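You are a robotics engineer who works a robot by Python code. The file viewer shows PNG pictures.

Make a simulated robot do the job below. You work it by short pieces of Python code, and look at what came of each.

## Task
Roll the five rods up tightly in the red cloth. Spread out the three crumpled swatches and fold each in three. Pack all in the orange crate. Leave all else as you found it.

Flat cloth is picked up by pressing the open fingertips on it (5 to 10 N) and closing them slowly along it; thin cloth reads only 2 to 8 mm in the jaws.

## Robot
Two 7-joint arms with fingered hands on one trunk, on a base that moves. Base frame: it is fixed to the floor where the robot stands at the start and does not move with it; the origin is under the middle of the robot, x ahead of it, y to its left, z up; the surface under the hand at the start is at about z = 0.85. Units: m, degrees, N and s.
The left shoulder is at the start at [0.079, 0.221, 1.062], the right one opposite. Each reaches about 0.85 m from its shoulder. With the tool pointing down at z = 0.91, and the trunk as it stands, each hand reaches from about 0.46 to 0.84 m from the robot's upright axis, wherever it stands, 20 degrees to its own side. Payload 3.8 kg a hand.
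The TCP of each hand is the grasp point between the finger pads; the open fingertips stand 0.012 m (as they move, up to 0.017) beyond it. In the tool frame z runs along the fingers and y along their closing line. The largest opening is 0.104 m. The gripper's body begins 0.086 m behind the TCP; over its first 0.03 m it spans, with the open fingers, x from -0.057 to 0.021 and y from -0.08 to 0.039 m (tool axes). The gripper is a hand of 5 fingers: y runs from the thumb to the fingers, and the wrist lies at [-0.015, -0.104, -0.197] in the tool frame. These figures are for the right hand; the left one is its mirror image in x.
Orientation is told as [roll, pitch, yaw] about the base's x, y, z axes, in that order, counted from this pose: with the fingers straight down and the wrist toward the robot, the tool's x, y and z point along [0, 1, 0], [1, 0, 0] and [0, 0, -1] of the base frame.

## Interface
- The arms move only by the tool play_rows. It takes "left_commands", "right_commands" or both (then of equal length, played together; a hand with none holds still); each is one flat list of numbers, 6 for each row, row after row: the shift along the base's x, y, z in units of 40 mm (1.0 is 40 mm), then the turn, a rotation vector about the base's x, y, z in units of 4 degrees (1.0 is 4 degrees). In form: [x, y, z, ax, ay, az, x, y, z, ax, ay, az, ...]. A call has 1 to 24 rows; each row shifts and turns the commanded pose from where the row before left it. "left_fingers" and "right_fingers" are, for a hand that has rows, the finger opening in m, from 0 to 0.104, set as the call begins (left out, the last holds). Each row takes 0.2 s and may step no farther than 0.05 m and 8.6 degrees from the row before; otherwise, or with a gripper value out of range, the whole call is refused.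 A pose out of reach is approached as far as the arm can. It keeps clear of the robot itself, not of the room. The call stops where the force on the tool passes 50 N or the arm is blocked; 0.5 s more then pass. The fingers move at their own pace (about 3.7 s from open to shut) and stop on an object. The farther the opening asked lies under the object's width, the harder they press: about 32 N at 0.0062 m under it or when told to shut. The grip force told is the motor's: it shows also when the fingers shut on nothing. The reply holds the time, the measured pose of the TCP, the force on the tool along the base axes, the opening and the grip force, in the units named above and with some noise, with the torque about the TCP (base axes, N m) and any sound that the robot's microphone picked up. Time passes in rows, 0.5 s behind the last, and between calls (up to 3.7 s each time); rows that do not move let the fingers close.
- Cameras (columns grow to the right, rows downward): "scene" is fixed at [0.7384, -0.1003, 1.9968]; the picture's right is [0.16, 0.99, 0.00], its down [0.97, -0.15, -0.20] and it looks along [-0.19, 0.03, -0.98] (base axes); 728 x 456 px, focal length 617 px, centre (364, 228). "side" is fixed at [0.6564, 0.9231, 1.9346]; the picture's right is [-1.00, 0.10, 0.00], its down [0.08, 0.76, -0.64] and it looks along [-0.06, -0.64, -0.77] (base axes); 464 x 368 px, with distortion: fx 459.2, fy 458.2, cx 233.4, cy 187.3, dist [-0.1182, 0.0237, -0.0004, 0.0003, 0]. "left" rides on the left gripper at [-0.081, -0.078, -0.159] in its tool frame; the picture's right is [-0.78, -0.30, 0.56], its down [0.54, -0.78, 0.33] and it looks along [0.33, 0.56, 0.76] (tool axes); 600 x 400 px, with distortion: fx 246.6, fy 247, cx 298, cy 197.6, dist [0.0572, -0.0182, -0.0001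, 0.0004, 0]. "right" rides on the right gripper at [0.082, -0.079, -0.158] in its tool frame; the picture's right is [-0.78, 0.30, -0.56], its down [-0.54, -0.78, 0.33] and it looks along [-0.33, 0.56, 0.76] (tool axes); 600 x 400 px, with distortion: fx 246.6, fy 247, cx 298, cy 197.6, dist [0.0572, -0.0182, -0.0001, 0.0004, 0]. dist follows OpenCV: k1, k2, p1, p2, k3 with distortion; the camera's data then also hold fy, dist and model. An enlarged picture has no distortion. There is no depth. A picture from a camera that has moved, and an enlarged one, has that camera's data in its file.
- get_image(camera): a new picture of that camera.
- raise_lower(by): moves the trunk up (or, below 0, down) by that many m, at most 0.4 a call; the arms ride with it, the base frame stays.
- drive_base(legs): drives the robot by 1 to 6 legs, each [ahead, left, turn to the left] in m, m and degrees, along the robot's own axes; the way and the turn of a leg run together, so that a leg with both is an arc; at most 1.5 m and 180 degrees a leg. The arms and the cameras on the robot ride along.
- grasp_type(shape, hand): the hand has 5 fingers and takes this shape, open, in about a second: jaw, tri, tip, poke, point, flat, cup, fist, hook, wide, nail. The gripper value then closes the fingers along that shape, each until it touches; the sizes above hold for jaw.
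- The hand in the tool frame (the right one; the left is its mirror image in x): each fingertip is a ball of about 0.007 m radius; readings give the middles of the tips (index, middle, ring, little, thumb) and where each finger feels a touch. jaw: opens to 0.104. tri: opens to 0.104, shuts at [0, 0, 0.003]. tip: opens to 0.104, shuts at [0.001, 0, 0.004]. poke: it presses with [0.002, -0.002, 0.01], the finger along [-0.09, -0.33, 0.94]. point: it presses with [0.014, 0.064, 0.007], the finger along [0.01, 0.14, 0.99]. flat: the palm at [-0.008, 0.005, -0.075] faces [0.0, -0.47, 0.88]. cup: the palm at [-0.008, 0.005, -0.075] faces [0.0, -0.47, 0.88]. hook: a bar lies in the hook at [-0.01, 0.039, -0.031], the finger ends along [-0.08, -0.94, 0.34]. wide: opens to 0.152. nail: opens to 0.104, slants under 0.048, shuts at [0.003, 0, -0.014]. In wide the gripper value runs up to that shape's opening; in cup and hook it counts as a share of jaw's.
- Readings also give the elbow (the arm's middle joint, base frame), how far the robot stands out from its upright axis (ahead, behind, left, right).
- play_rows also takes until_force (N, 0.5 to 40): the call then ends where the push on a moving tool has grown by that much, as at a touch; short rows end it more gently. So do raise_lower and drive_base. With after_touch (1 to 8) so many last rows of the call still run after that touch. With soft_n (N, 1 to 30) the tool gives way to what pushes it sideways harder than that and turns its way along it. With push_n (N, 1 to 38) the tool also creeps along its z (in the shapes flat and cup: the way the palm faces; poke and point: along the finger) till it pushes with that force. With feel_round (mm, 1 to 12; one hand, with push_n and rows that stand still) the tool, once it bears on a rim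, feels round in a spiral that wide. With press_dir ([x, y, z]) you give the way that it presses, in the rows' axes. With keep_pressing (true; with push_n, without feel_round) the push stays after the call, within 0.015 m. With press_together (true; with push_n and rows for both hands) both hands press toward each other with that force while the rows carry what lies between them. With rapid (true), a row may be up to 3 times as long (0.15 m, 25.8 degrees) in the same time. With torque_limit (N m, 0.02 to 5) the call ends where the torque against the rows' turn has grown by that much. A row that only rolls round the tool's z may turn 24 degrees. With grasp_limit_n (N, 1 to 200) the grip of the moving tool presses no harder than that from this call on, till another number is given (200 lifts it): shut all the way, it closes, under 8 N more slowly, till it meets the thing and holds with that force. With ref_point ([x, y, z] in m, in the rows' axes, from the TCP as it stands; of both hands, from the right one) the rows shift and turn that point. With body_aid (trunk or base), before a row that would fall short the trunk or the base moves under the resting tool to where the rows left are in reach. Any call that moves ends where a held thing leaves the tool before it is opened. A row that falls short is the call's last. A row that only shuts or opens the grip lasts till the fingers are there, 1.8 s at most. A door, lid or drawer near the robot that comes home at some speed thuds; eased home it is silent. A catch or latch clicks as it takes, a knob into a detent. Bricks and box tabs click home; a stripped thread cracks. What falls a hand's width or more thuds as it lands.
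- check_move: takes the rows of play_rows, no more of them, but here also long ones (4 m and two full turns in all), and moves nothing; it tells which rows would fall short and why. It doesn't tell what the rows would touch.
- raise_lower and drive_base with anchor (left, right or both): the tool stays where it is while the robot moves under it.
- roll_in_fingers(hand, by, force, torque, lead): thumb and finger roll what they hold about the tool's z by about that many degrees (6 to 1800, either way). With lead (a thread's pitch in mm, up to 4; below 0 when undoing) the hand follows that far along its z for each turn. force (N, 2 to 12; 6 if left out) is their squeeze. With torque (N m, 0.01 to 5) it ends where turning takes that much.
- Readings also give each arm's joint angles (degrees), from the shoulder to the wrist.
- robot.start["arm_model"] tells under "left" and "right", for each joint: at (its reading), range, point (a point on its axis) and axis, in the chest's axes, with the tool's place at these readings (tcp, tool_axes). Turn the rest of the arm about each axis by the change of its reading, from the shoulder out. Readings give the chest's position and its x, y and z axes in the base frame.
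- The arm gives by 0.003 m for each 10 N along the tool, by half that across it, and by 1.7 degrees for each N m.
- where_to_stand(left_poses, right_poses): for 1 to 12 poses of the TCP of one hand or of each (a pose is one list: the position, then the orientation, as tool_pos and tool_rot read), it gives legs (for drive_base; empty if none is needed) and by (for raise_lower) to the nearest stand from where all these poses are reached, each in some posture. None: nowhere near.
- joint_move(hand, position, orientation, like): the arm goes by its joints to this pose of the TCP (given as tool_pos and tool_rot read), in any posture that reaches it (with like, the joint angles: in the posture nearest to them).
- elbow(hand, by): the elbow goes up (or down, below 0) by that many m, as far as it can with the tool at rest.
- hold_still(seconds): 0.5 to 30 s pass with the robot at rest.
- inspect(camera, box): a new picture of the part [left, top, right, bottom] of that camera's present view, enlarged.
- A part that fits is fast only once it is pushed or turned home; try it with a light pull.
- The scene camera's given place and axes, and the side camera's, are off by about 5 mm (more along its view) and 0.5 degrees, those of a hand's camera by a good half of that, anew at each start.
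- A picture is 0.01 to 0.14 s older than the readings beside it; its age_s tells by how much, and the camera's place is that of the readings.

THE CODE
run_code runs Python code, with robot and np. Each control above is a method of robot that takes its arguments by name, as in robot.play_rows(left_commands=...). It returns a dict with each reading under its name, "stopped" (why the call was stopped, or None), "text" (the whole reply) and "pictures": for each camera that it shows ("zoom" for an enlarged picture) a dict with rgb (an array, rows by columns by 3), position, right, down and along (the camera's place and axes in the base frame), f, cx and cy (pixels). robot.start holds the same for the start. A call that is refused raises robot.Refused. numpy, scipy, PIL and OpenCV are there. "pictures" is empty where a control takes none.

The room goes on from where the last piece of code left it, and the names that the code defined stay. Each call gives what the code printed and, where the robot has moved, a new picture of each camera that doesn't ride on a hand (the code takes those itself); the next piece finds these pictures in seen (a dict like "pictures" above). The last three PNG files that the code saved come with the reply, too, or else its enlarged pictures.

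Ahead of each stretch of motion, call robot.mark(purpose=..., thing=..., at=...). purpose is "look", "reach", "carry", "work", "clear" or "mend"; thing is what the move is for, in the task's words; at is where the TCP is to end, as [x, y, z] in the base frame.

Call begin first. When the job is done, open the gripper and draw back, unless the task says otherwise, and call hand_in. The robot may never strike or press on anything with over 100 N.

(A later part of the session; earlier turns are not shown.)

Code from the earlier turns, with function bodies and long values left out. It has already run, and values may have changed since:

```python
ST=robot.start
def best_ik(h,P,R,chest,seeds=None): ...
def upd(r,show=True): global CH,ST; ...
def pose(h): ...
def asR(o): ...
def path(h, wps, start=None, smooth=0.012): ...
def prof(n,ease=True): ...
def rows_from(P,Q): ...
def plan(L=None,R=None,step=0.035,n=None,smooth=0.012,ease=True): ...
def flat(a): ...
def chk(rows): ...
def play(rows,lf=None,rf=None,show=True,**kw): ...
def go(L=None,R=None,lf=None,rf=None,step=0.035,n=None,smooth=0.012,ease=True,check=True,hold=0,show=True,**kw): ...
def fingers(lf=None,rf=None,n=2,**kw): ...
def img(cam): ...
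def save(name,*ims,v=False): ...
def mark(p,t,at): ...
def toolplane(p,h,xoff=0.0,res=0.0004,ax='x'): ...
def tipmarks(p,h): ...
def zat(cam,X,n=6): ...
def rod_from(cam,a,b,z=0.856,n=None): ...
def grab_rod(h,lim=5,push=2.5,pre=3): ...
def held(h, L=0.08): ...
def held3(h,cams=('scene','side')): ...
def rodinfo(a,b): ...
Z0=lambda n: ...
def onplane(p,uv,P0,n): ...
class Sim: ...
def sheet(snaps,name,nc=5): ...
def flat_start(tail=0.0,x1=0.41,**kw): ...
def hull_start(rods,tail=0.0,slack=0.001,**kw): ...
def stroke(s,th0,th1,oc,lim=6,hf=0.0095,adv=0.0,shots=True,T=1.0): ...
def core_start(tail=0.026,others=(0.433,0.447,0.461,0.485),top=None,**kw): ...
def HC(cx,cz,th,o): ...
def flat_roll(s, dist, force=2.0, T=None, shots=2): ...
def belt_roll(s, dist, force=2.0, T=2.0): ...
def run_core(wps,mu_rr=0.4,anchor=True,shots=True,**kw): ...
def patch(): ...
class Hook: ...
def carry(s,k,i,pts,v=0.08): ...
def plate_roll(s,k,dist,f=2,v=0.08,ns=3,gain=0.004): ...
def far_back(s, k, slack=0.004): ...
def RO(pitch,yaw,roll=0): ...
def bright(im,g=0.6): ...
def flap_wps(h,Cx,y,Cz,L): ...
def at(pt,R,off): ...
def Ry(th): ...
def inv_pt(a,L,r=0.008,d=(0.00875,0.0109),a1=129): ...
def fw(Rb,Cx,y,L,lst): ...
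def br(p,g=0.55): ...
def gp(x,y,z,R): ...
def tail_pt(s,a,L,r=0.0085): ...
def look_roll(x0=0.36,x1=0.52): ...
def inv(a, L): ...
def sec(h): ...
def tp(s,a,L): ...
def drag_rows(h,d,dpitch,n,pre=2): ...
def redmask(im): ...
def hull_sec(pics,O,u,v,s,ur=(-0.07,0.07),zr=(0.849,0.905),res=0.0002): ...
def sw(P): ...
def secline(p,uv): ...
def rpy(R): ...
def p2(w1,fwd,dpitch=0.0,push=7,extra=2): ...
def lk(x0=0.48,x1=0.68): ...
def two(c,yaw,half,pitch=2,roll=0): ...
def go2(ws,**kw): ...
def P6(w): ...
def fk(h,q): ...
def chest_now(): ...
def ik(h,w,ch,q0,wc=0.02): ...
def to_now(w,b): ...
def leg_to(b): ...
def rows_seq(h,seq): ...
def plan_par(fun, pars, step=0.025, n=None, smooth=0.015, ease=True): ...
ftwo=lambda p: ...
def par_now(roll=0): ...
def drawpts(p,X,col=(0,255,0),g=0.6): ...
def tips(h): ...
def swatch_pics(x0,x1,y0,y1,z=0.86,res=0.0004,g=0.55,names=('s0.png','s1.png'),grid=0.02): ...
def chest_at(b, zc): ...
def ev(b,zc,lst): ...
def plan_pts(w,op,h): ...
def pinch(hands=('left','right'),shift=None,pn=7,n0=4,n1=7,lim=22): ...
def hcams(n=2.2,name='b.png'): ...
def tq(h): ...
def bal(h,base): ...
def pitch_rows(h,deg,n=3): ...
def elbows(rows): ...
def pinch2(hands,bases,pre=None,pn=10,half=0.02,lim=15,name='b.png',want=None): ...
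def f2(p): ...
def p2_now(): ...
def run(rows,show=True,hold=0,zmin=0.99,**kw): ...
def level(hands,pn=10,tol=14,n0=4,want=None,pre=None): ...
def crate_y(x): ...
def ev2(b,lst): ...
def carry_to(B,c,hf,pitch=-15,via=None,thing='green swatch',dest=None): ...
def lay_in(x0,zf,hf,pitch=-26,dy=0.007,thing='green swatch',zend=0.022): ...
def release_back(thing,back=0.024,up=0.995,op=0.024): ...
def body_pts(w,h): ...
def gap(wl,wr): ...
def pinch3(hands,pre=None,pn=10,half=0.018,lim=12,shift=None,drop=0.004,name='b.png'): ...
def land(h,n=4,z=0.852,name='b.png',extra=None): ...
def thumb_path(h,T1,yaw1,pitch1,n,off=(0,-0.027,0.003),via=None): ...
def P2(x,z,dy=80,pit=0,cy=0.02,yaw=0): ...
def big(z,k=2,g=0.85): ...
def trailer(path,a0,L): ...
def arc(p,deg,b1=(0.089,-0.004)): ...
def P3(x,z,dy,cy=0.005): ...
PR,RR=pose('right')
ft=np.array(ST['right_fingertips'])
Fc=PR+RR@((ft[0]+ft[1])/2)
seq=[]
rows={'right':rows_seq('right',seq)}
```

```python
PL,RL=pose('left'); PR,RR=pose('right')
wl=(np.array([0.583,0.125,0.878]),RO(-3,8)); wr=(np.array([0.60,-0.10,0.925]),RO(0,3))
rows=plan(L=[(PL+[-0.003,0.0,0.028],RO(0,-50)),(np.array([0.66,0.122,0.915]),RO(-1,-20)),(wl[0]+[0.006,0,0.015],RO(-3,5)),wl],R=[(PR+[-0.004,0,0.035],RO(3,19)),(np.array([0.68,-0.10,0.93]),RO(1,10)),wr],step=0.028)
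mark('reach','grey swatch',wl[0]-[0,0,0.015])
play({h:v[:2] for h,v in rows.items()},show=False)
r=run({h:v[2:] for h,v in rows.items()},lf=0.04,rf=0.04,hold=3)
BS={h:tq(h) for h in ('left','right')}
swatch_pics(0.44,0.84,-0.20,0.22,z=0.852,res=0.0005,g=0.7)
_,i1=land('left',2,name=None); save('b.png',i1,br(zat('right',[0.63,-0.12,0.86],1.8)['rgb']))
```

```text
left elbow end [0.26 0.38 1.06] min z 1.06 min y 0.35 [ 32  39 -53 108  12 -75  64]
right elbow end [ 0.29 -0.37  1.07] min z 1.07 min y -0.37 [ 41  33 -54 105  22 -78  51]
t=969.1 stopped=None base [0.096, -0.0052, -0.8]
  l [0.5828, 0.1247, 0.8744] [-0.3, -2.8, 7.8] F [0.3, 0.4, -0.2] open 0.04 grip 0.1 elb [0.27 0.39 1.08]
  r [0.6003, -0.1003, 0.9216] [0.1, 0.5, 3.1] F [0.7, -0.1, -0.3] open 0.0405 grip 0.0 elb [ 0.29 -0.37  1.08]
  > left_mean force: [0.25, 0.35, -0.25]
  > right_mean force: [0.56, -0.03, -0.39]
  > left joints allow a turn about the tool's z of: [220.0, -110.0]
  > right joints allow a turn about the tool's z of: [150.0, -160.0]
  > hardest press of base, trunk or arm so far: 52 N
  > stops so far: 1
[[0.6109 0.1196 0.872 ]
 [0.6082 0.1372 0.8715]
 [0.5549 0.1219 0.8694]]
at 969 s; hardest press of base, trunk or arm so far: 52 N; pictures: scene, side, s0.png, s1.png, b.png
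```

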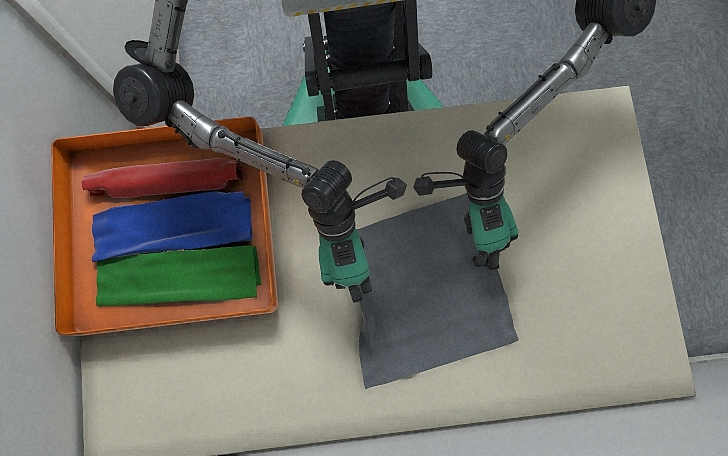

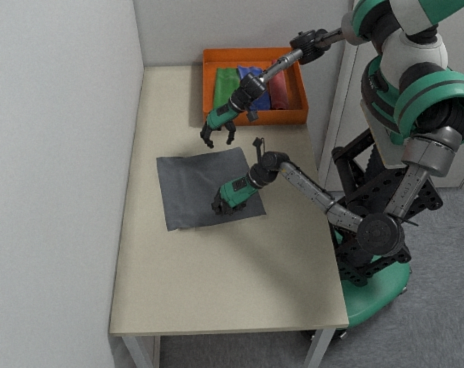

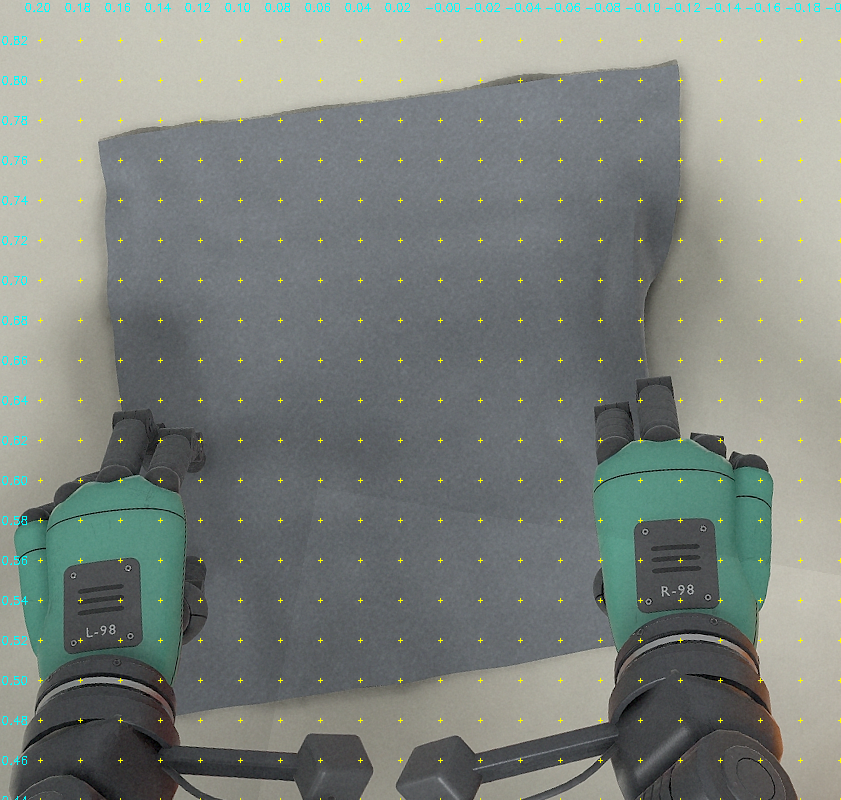

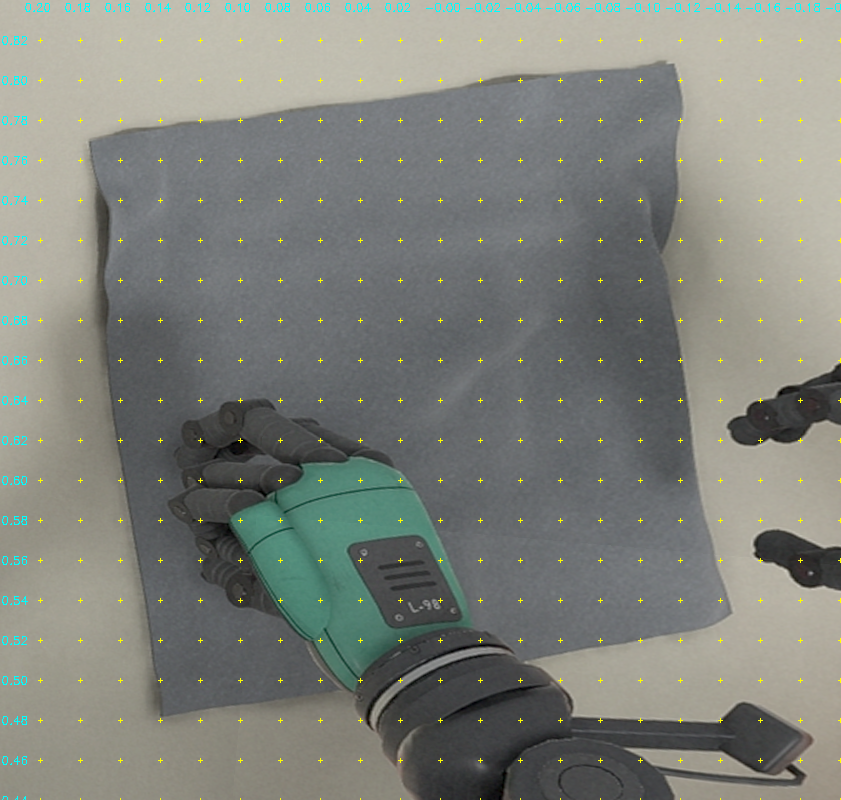

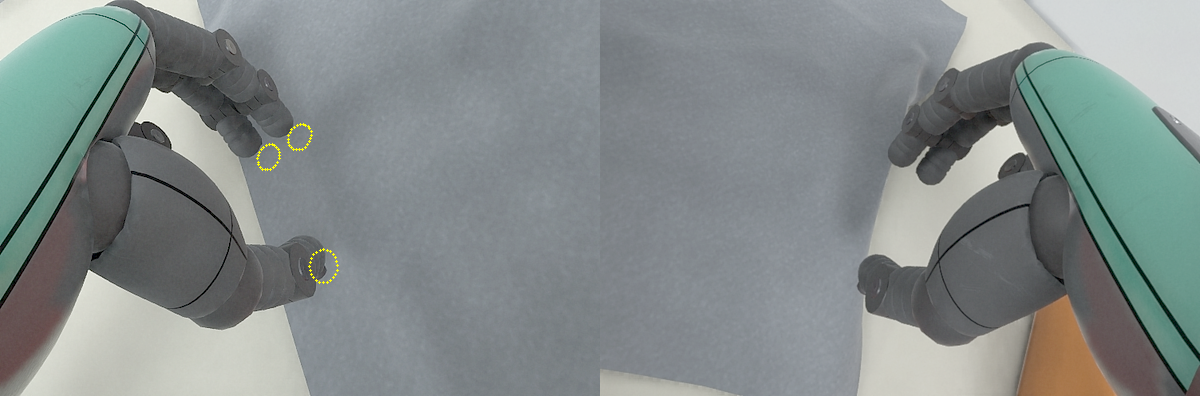

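```python
PL,RL=pose('left')
w=(np.array([0.585,0.125,0.8635]),RO(1.0,8))
mark('work','grey swatch',[0.575,0.18,0.861])
r=run(plan(L=[w],n=2,ease=False),show=False)
r=play({'left':np.zeros((3,6))},push_n=4,show=False)
PL,RL=pose('left'); print(PL,ST['left_force'])
r=run(plan(L=[(PL+[-0.008,0.055,0],RO(1.0,3))],step=0.012),push_n=4)
swatch_pics(0.44,0.84,-0.16,0.26,z=0.852,res=0.0005,g=0.7)
save('b.png',br(zat('left',pose('left')[0],1.5)['rgb']),br(zat('right',[0.63,-0.08,0.86],1.8)['rgb']))
```

```text
left elbow end [0.27 0.38 1.08] min z 1.08 min y 0.38 [ 38  40 -60 105  17 -74  67]
[0.5855 0.1258 0.8604] [0.2, 0.4, 4.2]
left elbow end [0.25 0.42 1.1 ] min z 1.09 min y 0.40 [ 35  50 -58 108  23 -65  61]
t=972.4 stopped=None base [0.096, -0.0051, -0.8]
  l [0.5771, 0.1792, 0.8604] [-0.3, 1.1, 3.1] F [-0.2, -0.8, 3.3] open 0.0408 grip 0.0 elb [0.24 0.42 1.1 ]
  r [0.5999, -0.1006, 0.9214] [0.1, 0.5, 3.1] F [0.6, 0.0, -0.5] open 0.0405 grip 0.0 elb [ 0.29 -0.37  1.08]
  > left joints allow a turn about the tool's z of: [200.0, -130.0]
  > hardest press of base, trunk or arm so far: 52 N
  > stops so far: 1
at 972 s; hardest press of base, trunk or arm so far: 52 N; pictures: scene, side, s0.png, s1.png, b.png
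```

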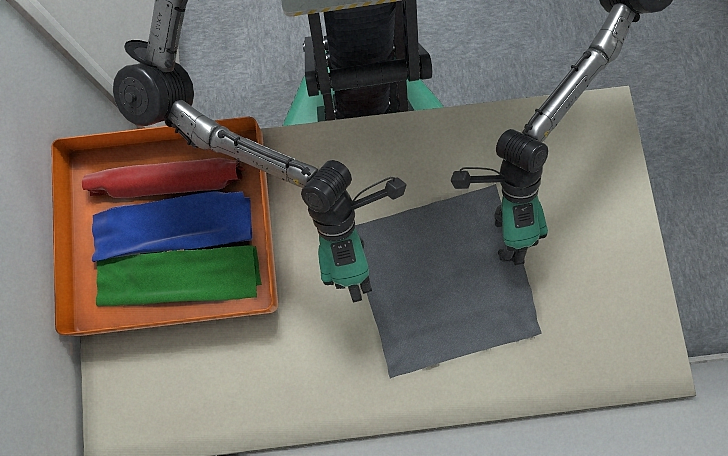

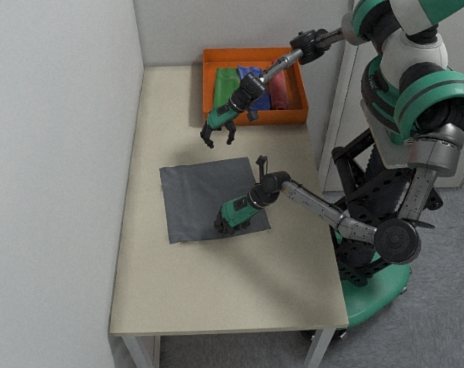

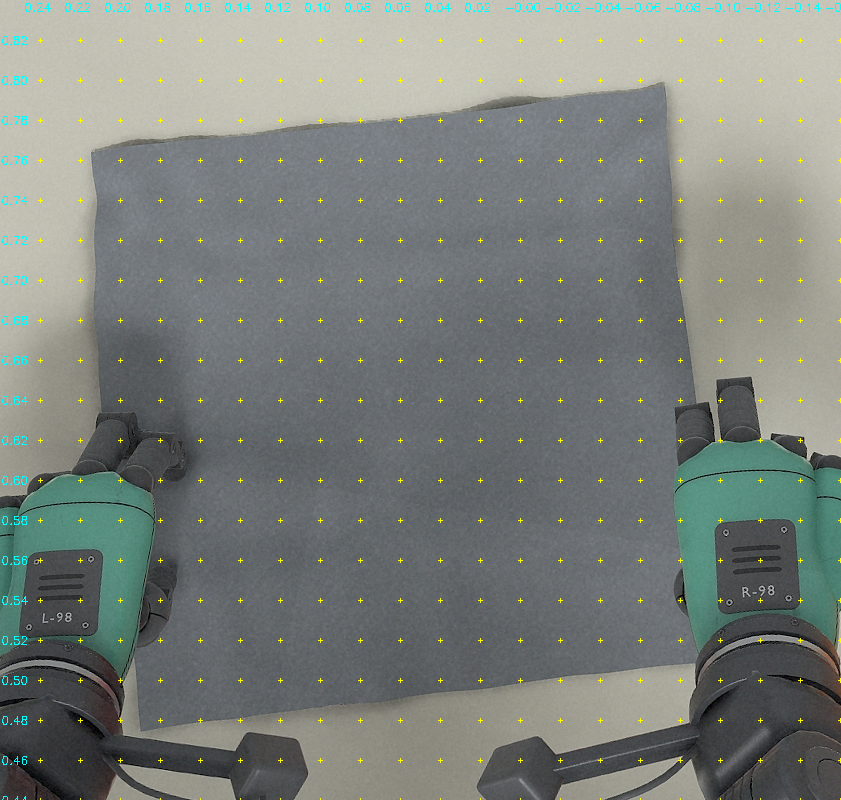

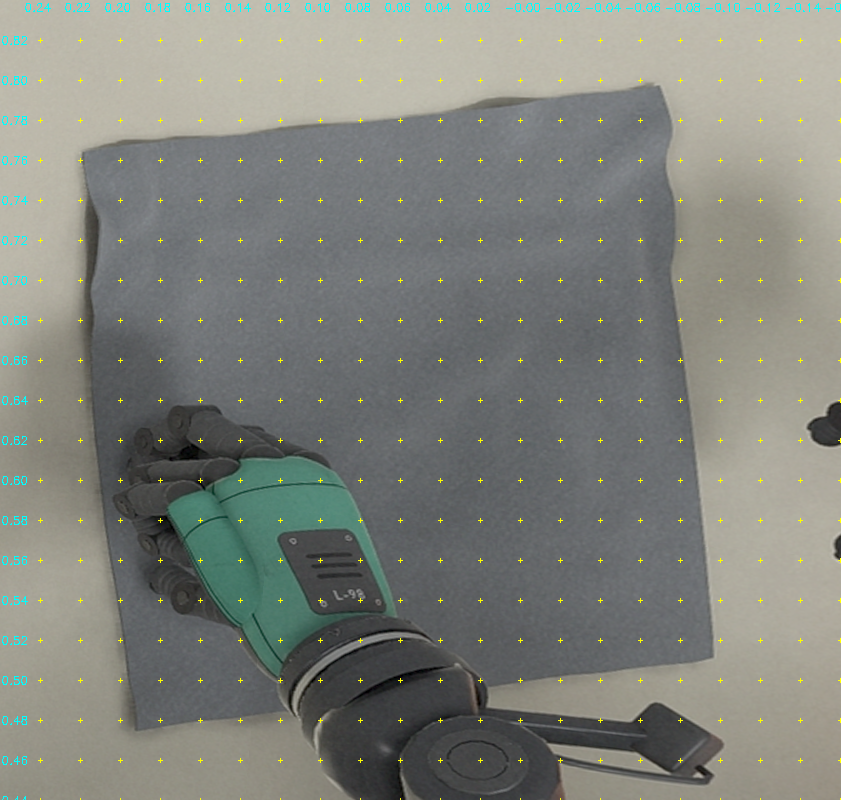

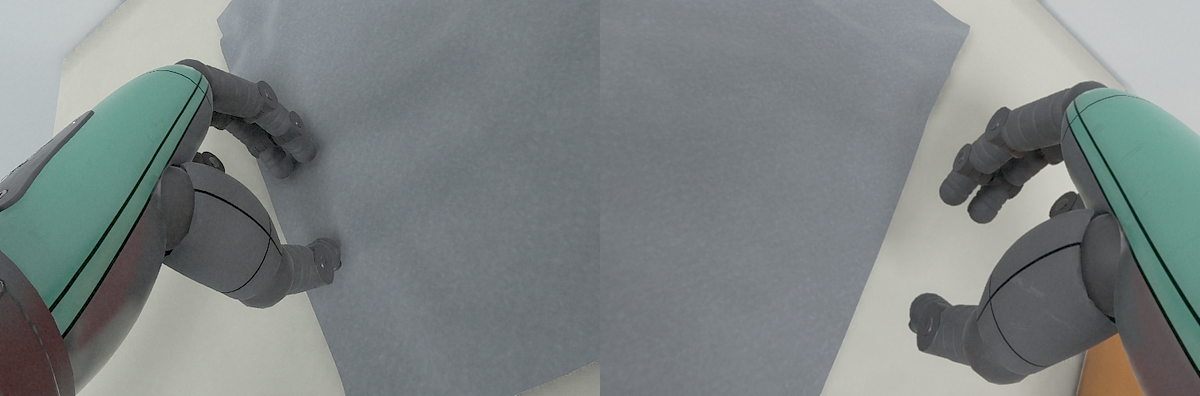

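```python
wl=(np.array([0.574,0.177,0.872]),RO(0.3,6)); wr=(np.array([0.604,-0.064,0.872]),RO(0.1,6))
PL,RL=pose('left'); PR,RR=pose('right')
mark('reach','grey swatch',wr[0]-[0,0,0.01])
r=run(plan(L=[(PL+[0,0,0.012],RL),wl],R=[(wr[0]+[0,-0.008,0.02],wr[1]),wr],n=5),hold=4)
BS={h:tq(h) for h in ('left','right')}; print(BS)
_,i1=land('left',2,name=None); _,i2=land('right',2,name=None); save('b.png',i1,i2)
```

```text
left elbow end [0.25 0.42 1.1 ] min z 1.10 min y 0.42 [ 35  50 -57 110  21 -69  64]
right elbow end [ 0.29 -0.34  1.06] min z 1.06 min y -0.35 [ 40  27 -59  96  18 -70  51]
t=974.2 stopped=None base [0.096, -0.0052, -0.8]
  l [0.5741, 0.1783, 0.8703] [0.2, 0.6, 5.8] F [-0.2, 0.4, -0.2] open 0.0408 grip 0.1 elb [0.24 0.42 1.1 ]
  r [0.6044, -0.0639, 0.872] [0.0, 0.3, 5.8] F [-0.1, -0.3, 0.0] open 0.0405 grip 0.2 elb [ 0.29 -0.34  1.06]
  > left_mean force: [-0.04, 0.29, -0.25]
  > right_mean force: [0.02, -0.18, -0.1]
  > left joints allow a turn about the tool's z of: [210.0, -70.0]
  > right joints allow a turn about the tool's z of: [120.0, -130.0]
  > hardest press of base, trunk or arm so far: 52 N
  > stops so far: 1
{'left': (array([-0.06, -0.05, -0.03]), array([-0.04,  0.29, -0.25])), 'right': (array([ 0.04, -0.03,  0.02]), array([ 0.02, -0.18, -0.1 ]))}
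[[0.6018 0.1723 0.8662]
 [0.6015 0.1904 0.8661]
 [0.5459 0.1765 0.867 ]]
[[ 0.6303 -0.0536  0.8671]
 [ 0.6321 -0.0698  0.8682]
 [ 0.5768 -0.0661  0.8692]]
at 974 s; hardest press of base, trunk or arm so far: 52 N; pictures: scene, side, b.png
```

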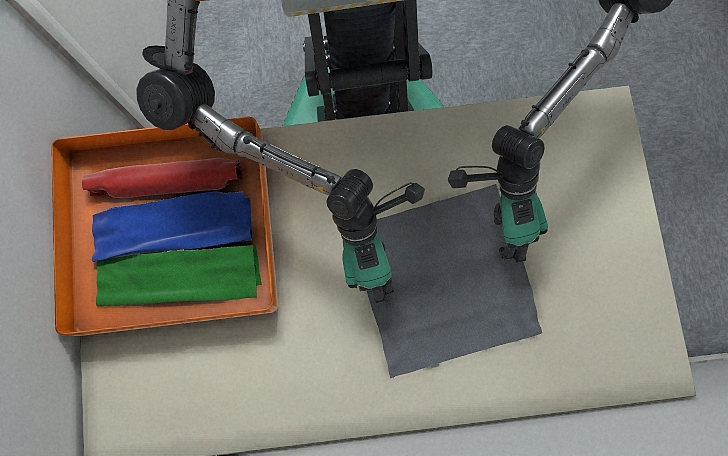

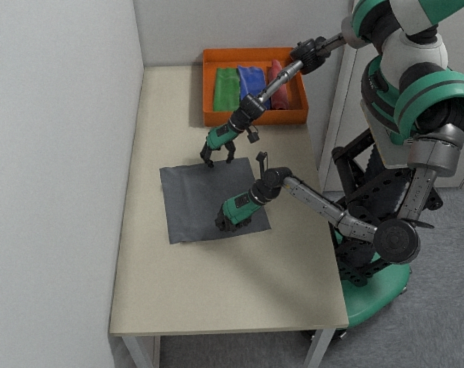

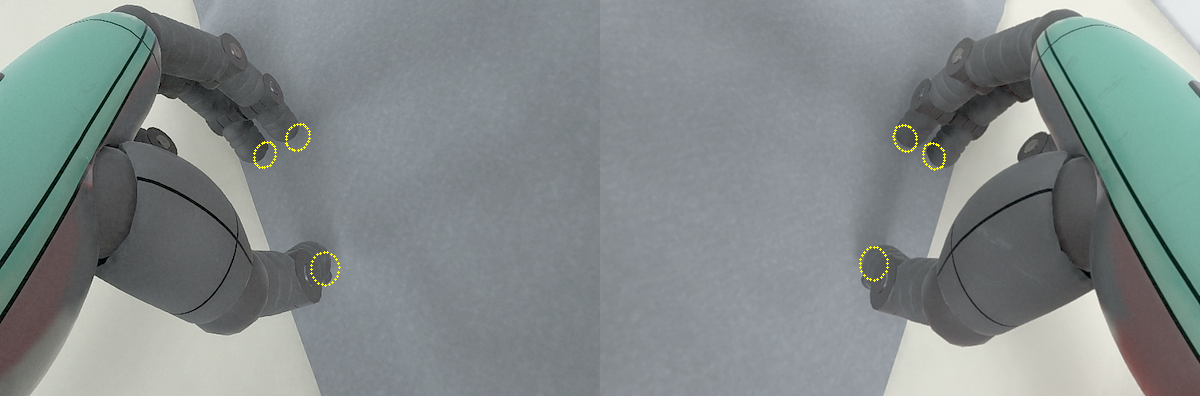

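```python
mark('work','grey swatch',wr[0]-[0,0,0.012])
r=pinch2(('left','right'),BS,pre={'left':[0,0,-0.004],'right':[0,0,-0.006]},lim=12)
swatch_pics(0.44,0.84,-0.16,0.26,z=0.852,res=0.0006,g=0.7,names=('s0.png',None))
```

```text
left tool dF [ -0.4  -0.3 -11.2] dT [-0.12  -0.002 -0.01 ] load centre y 11.0 x 0.2 mm
right tool dF [ -0.9   0.1 -12.3] dT [ 0.101  0.    -0.03 ] load centre y -8.2 x 0.8 mm
  pitch [[0.0, 0.1, 5.7], [0.1, -0.4, 5.8]] [0.8601, 0.8604]
left tool dF [  0.3   1.3 -10.8] dT [-0.033  0.027 -0.06 ] load centre y 1.8 x 2.2 mm
  open 0.0124
right tool dF [ -0.8   1.8 -11.1] dT [-0.051  0.005  0.04 ] load centre y 2.8 x 1.2 mm
  open 0.0099
left open 0.0075 grip 12.2 [0.5746, 0.1779, 0.8588] [-0.0082, 0.0075, 0.003] [0.0096, 0.0066, 0.0018] [-0.0013, -0.0063, 0.001]
right open 0.0058 grip 11.9 [0.6042, -0.0627, 0.8599] [0.0082, 0.0072, 0.0027] [-0.0088, 0.0067, 0.002] [0.0002, -0.0053, 0.0008]
at 980 s; hardest press of base, trunk or arm so far: 52 N; pictures: scene, side, a.png, b.png, s0.png
```

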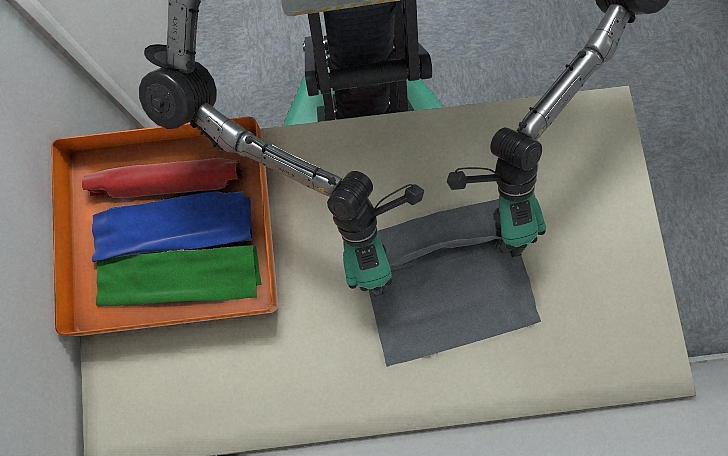

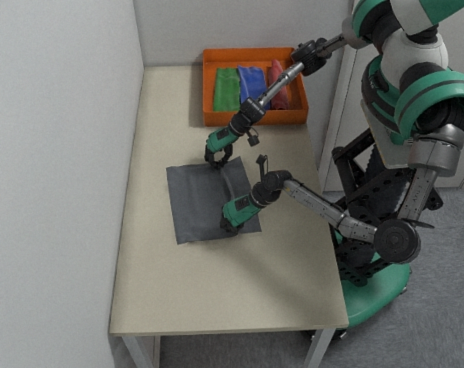

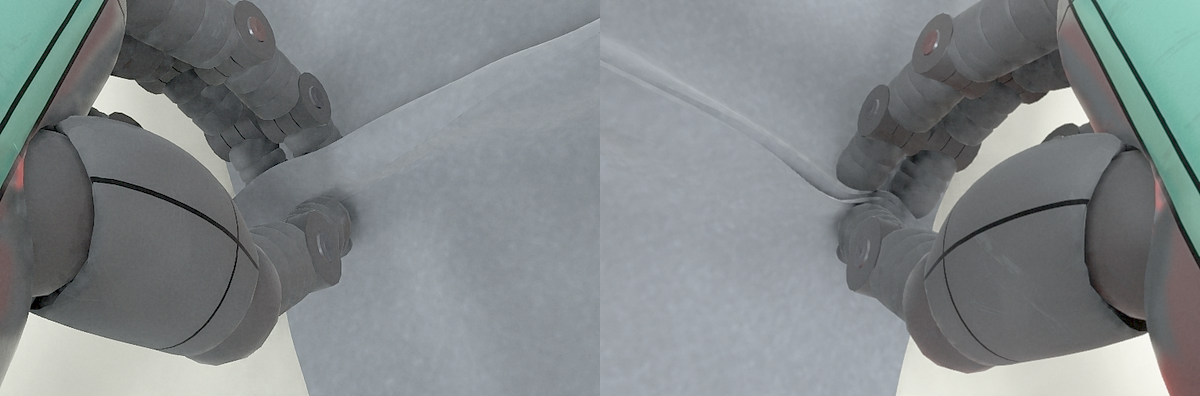

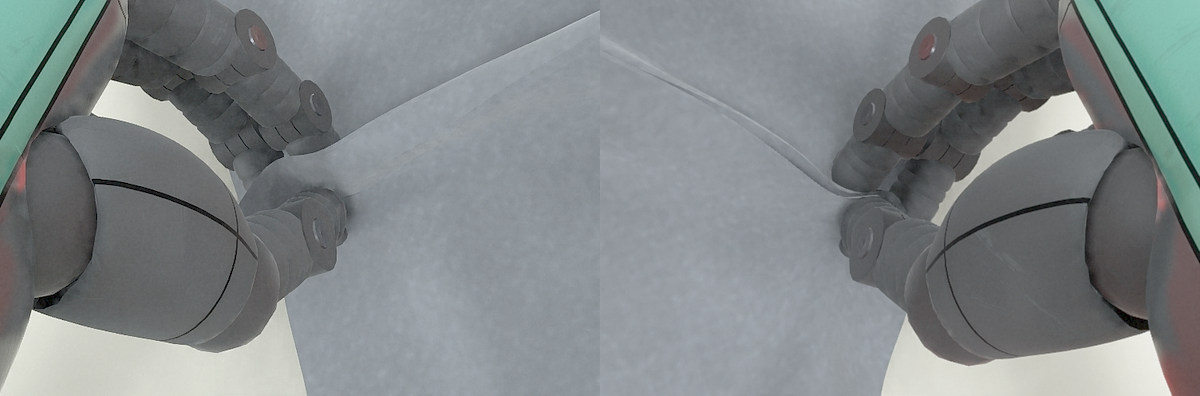

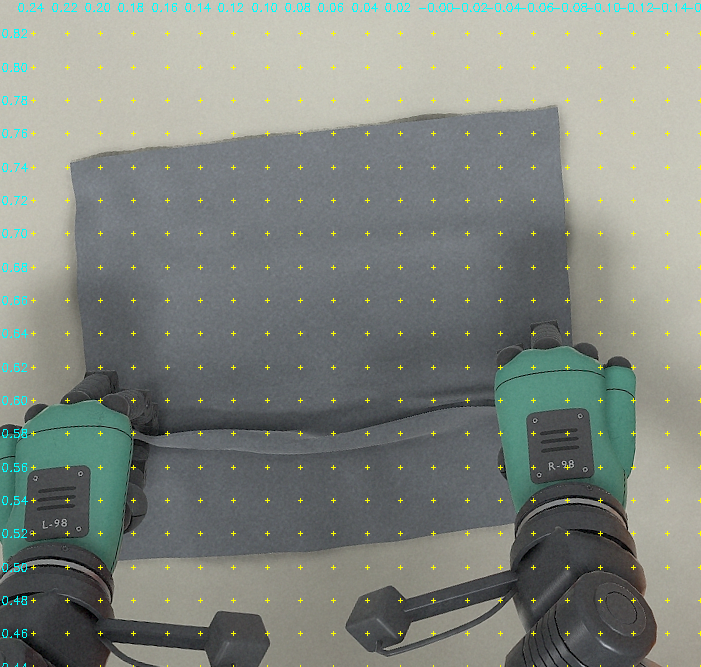

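```python
p=p2_now(); hf=p[4]+0.0002; print(p)
pts=[p,[0.58,0.052,0.93,6,hf,-4,0,0,0],[0.512,0.005,1.055,0,hf,-12,0,0,0]]
rows=plan_par(f2,pts,step=0.02,smooth=0.01)
mark('work','grey swatch',f2(pts[-1])[1][0])
r=run(rows,zmin=0.97)
save('b.png',br(img('left')['rgb']),br(img('right')['rgb']))
zd=zat('side',[0.51,0.03,0.96],3.5); zs=zat('scene',[0.52,0,0.98],2.8)
save('c.png',br(zd['rgb']),br(zs['rgb']))
```

```text
[ 0.5894  0.0576  0.8594  7.0136  0.1212  0.05   -1.2136 -1.2136 -0.0011]
left elbow end [0.26 0.44 1.13] min z 1.11 min y 0.43 [ 42  54 -49 141  23 -90  66]
right elbow end [ 0.26 -0.41  1.1 ] min z 1.06 min y -0.41 [ 39  43 -48 138  17 -96  61]
t=983.1 stopped=None base [0.096, -0.0052, -0.8]
  l [0.5115, 0.1267, 1.0521] [0.1, -11.5, 0.3] F [-0.2, -0.2, -0.4] open 0.0073 grip 12.5 elb [0.26 0.44 1.13]
  r [0.5118, -0.1173, 1.0514] [-0.3, -11.6, 0.2] F [-0.3, -0.2, -0.6] open 0.0034 grip 12.1 elb [ 0.26 -0.41  1.09]
  > left joints allow a turn about the tool's z of: [250.0, -30.0]
  > right joints allow a turn about the tool's z of: [20.0, -250.0]
  > hardest press of base, trunk or arm so far: 52 N
  > stops so far: 1
at 985 s; hardest press of base, trunk or arm so far: 52 N; pictures: scene, side, b.png, c.png
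```

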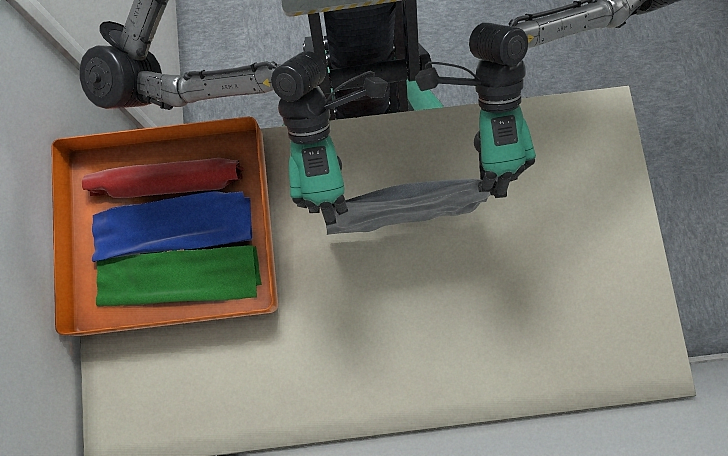

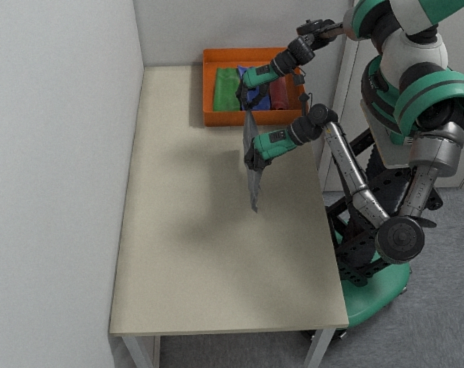

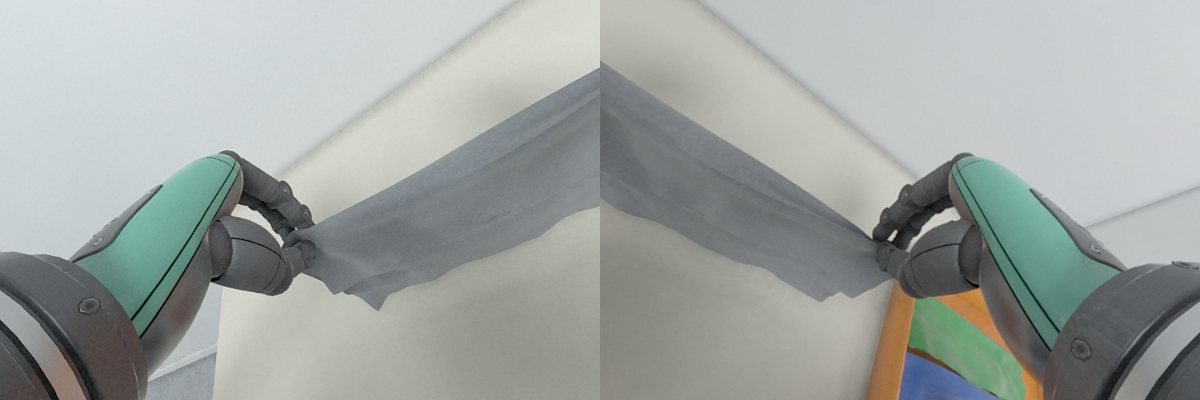

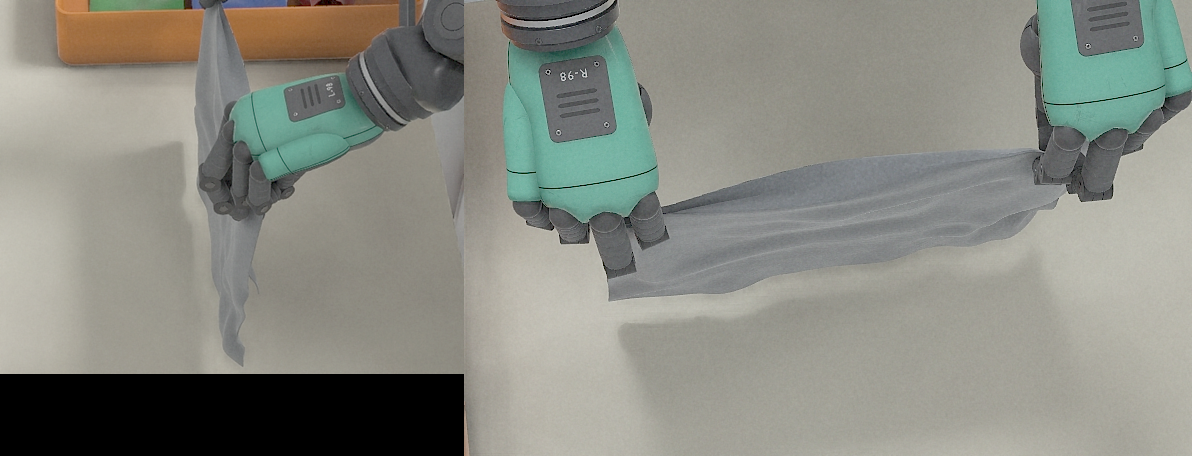

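```python
p=p2_now(); cy=0.005
pts=[p,[0.516,cy,1.036,0,hf,-12,0,0,0],[0.548,cy,1.020,0,hf,-9,0,0,0],[0.63,cy,0.948,0,hf,-1,0,0,0],[0.700,cy,0.892,0,hf,10,0,0,0],[0.707,cy,0.878,0,hf,14,0,0,0]]
rows=plan_par(f2,pts,step=0.02,smooth=0.006)
print(chk(plan_par(f2,pts+[[0.73,cy,0.880,0,hf,13,0,0,0]],step=0.025,smooth=0.003)))
mark('work','grey swatch',f2(pts[-1])[1][0])
r=run(rows,zmin=0.97)
save('b.png',br(img('left')['rgb']),br(img('right')['rgb']))
swatch_pics(0.46,0.78,-0.19,0.19,res=0.0005,z=0.853,g=0.7)
```

```text
every row is in reach
left elbow end [0.36 0.29 1.12] min z 1.10 min y 0.29 [ 57  20 -55  60  39 -70  33]
right elbow end [ 0.36 -0.27  1.11] min z 1.08 min y -0.41 [ 56  13 -51  56  33 -71  31]
t=989.0 stopped=None base [0.096, -0.0051, -0.8]
  l [0.7066, 0.126, 0.8784] [0.0, 13.9, -0.1] F [0.2, -0.3, -0.2] open 0.0073 grip 12.2 elb [0.36 0.29 1.12]
  r [0.7065, -0.1163, 0.8773] [0.1, 13.7, 0.0] F [0.7, 0.0, -0.9] open 0.0034 grip 12.0 elb [ 0.36 -0.28  1.11]
  > left joints allow a turn about the tool's z of: [50.0, -60.0]
  > right joints allow a turn about the tool's z of: [50.0, -50.0]
  > hardest press of base, trunk or arm so far: 52 N
  > stops so far: 1
at 989 s; hardest press of base, trunk or arm so far: 52 N; pictures: scene, side, b.png, s0.png, s1.png
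```

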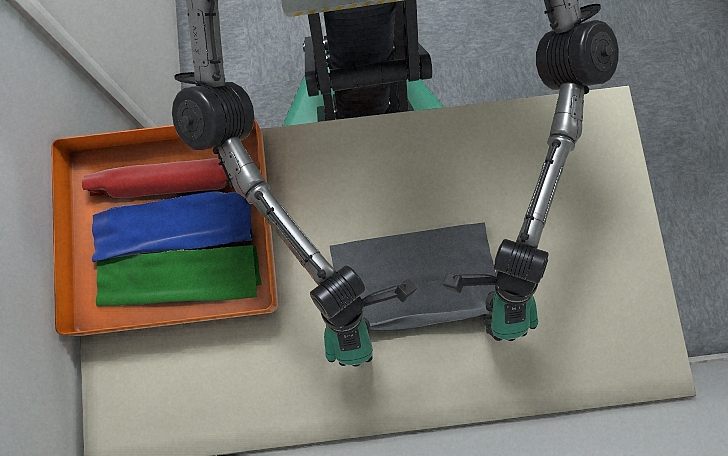

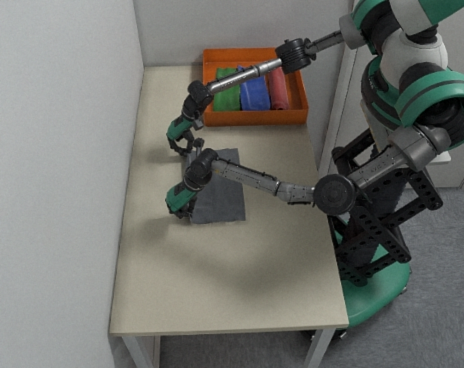

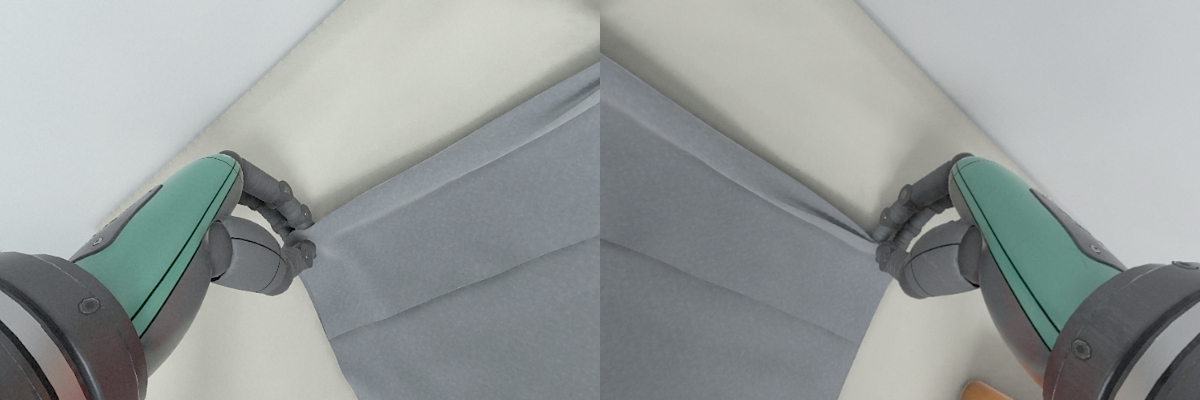

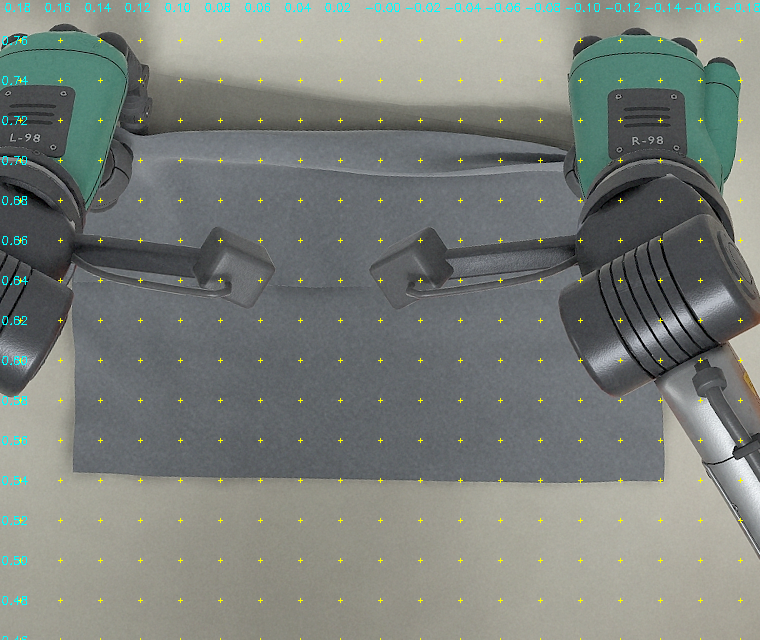

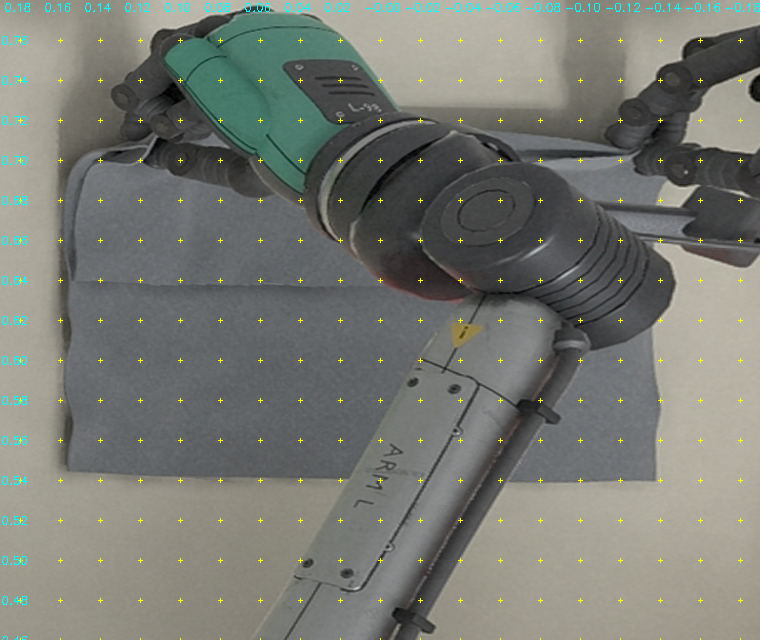

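```python
p=p2_now()
a=plan_par(f2,[p,[0.733,cy,0.879,0,hf,13,0,0,0]],n=6,ease=False)
a={h:np.vstack([np.zeros((1,6)),v]) for h,v in a.items()}
mark('work','grey swatch',[0.733,-0.116,0.88])
r=run(a,lf=0.04,rf=0.04,show=False)
p=p2_now()
rows=plan_par(f2,[p,[0.734,cy,0.925,0,hf,9,0,0,0],[0.68,cy,0.925,0,hf,3,0,0,0],[0.641,cy,0.905,-0.7,hf,0,0,0,0]],step=0.02,smooth=0.008)
mark('reach','grey swatch',[0.637,-0.116,0.865])
r=run(rows,hold=2)
BS={h:tq(h) for h in ('left','right')}
swatch_pics(0.50,0.78,-0.19,0.19,res=0.0005,z=0.853,grid=0.02,g=0.7); hcams(1.3)
```

```text
left elbow end [0.37 0.27 1.13] min z 1.12 min y 0.27 [ 60  15 -55  50  39 -66  29]
right elbow end [ 0.37 -0.25  1.13] min z 1.11 min y -0.27 [ 60   8 -51  44  34 -66  27]
left elbow end [0.3  0.37 1.09] min z 1.09 min y 0.29 [ 44  37 -54  97  26 -70  50]
right elbow end [ 0.29 -0.35  1.07] min z 1.07 min y -0.35 [ 41  29 -51  95  20 -74  49]
t=994.5 stopped=None base [0.096, -0.0052, -0.8]
  l [0.6421, 0.1261, 0.9046] [-0.2, 0.0, -0.6] F [0.1, 0.3, 0.1] open 0.0406 grip 0.1 elb [0.3  0.37 1.09]
  r [0.6393, -0.1164, 0.9058] [0.0, 0.0, -0.6] F [0.6, -0.3, -0.7] open 0.0382 grip 0.1 elb [ 0.3  -0.35  1.07]
  > left_mean force: [0.0, 0.1, -0.02]
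  > right_mean force: [0.5, -0.16, -0.61]
  > left joints allow a turn about the tool's z of: [120.0, -120.0]
  > right joints allow a turn about the tool's z of: [110.0, -120.0]
  > hardest press of base, trunk or arm so far: 52 N
  > stops so far: 1
at 995 s; hardest press of base, trunk or arm so far: 52 N; pictures: scene, side, s0.png, s1.png, b.png
```

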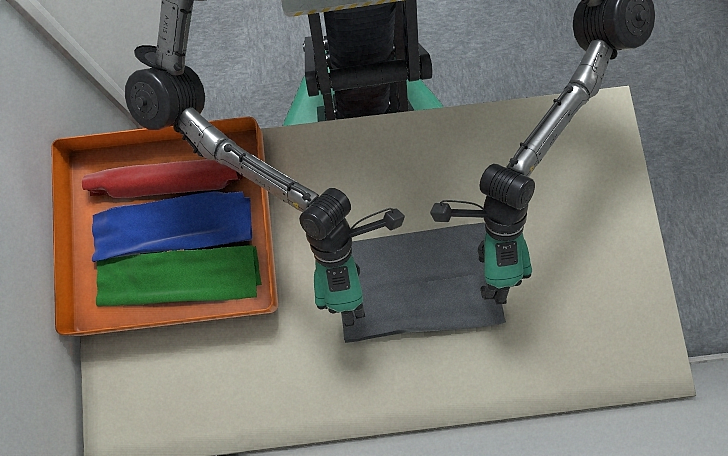

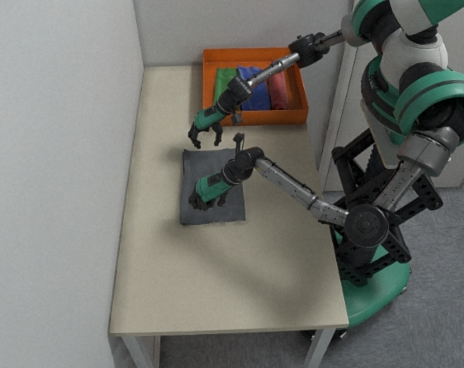

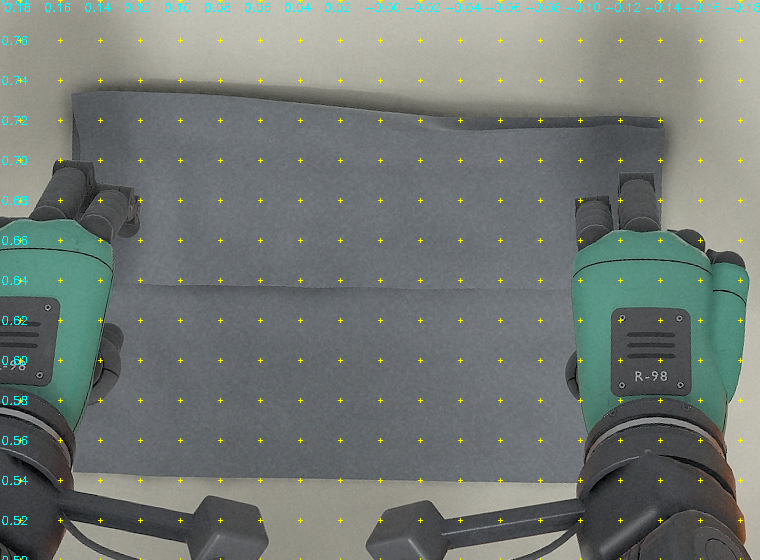

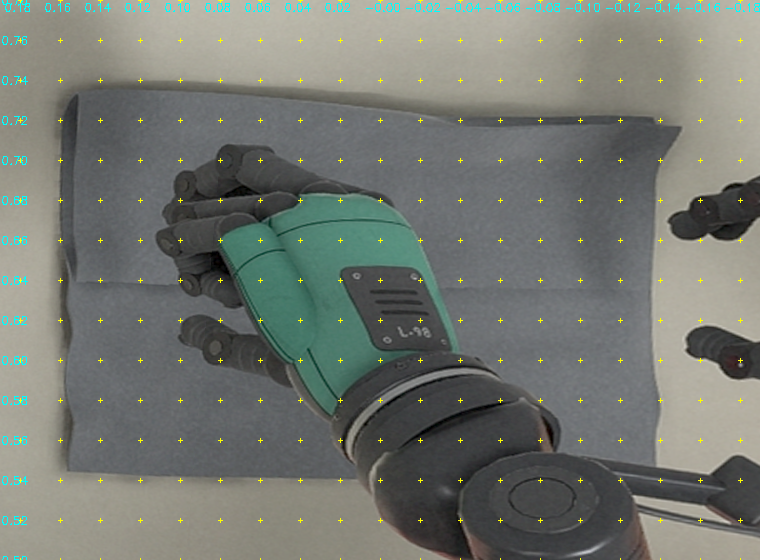

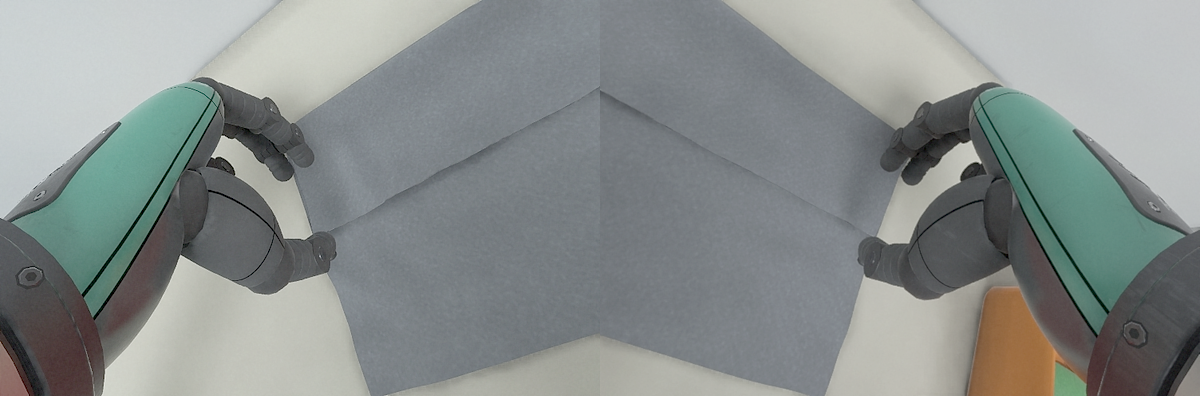

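```python
wl=(np.array([0.640,0.127,0.867]),RO(-0.8,-0.6)); wr=(np.array([0.637,-0.115,0.867]),RO(-1.0,-0.6))
mark('work','grey swatch',wr[0])
r=run(plan(L=[wl],R=[wr],n=4),show=False)
r=pinch2(('left','right'),BS,lim=12)
```

```text
left elbow end [0.29 0.37 1.08] min z 1.08 min y 0.37 [ 42  37 -58  94  22 -64  53]
right elbow end [ 0.29 -0.35  1.06] min z 1.06 min y -0.35 [ 39  29 -54  92  17 -68  51]
left tool dF [ -0.5  -0.3 -10.5] dT [ 0.241  0.088 -0.028] load centre y -22.6 x 8.8 mm
right tool dF [ -0.2   0.1 -10.2] dT [ 0.07  -0.041  0.009] load centre y -6.9 x -3.8 mm
  pitch [[0.1, -0.9, -0.7], [0.0, -1.5, -0.6]] [0.8606, 0.861]
left tool dF [ 0.9  0.  -9.3] dT [0.041 0.059 0.011] load centre y -4.4 x 5.3 mm
right tool dF [ -0.2   0.4 -10. ] dT [ 0.06  -0.03  -0.021] load centre y -6.4 x -2.7 mm
  pitch [[0.2, -0.7, -0.8], [0.0, -1.5, -0.6]] [0.8603, 0.8608]
left tool dF [  0.8   0.8 -12.1] dT [-0.09   0.002 -0.04 ] load centre y 6.7 x -0.6 mm
  open 0.0105
right tool dF [ -0.7   0.9 -11.8] dT [-0.13   0.031  0.021] load centre y 10.2 x 3.3 mm
  open 0.0124
left open 0.0054 grip 12.0 [0.6411, 0.1269, 0.8596] [-0.0085, 0.0079, 0.0034] [0.0095, 0.0077, 0.0021] [-0.0009, -0.0054, 0.0004]
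right open 0.0078 grip 11.2 [0.6379, -0.1146, 0.8605] [0.0079, 0.009, 0.0035] [-0.0089, 0.008, 0.003] [0.0003, -0.0064, 0.0013]
at 1002 s; hardest press of base, trunk or arm so far: 52 N; pictures: scene, side, a.png, b.png
```

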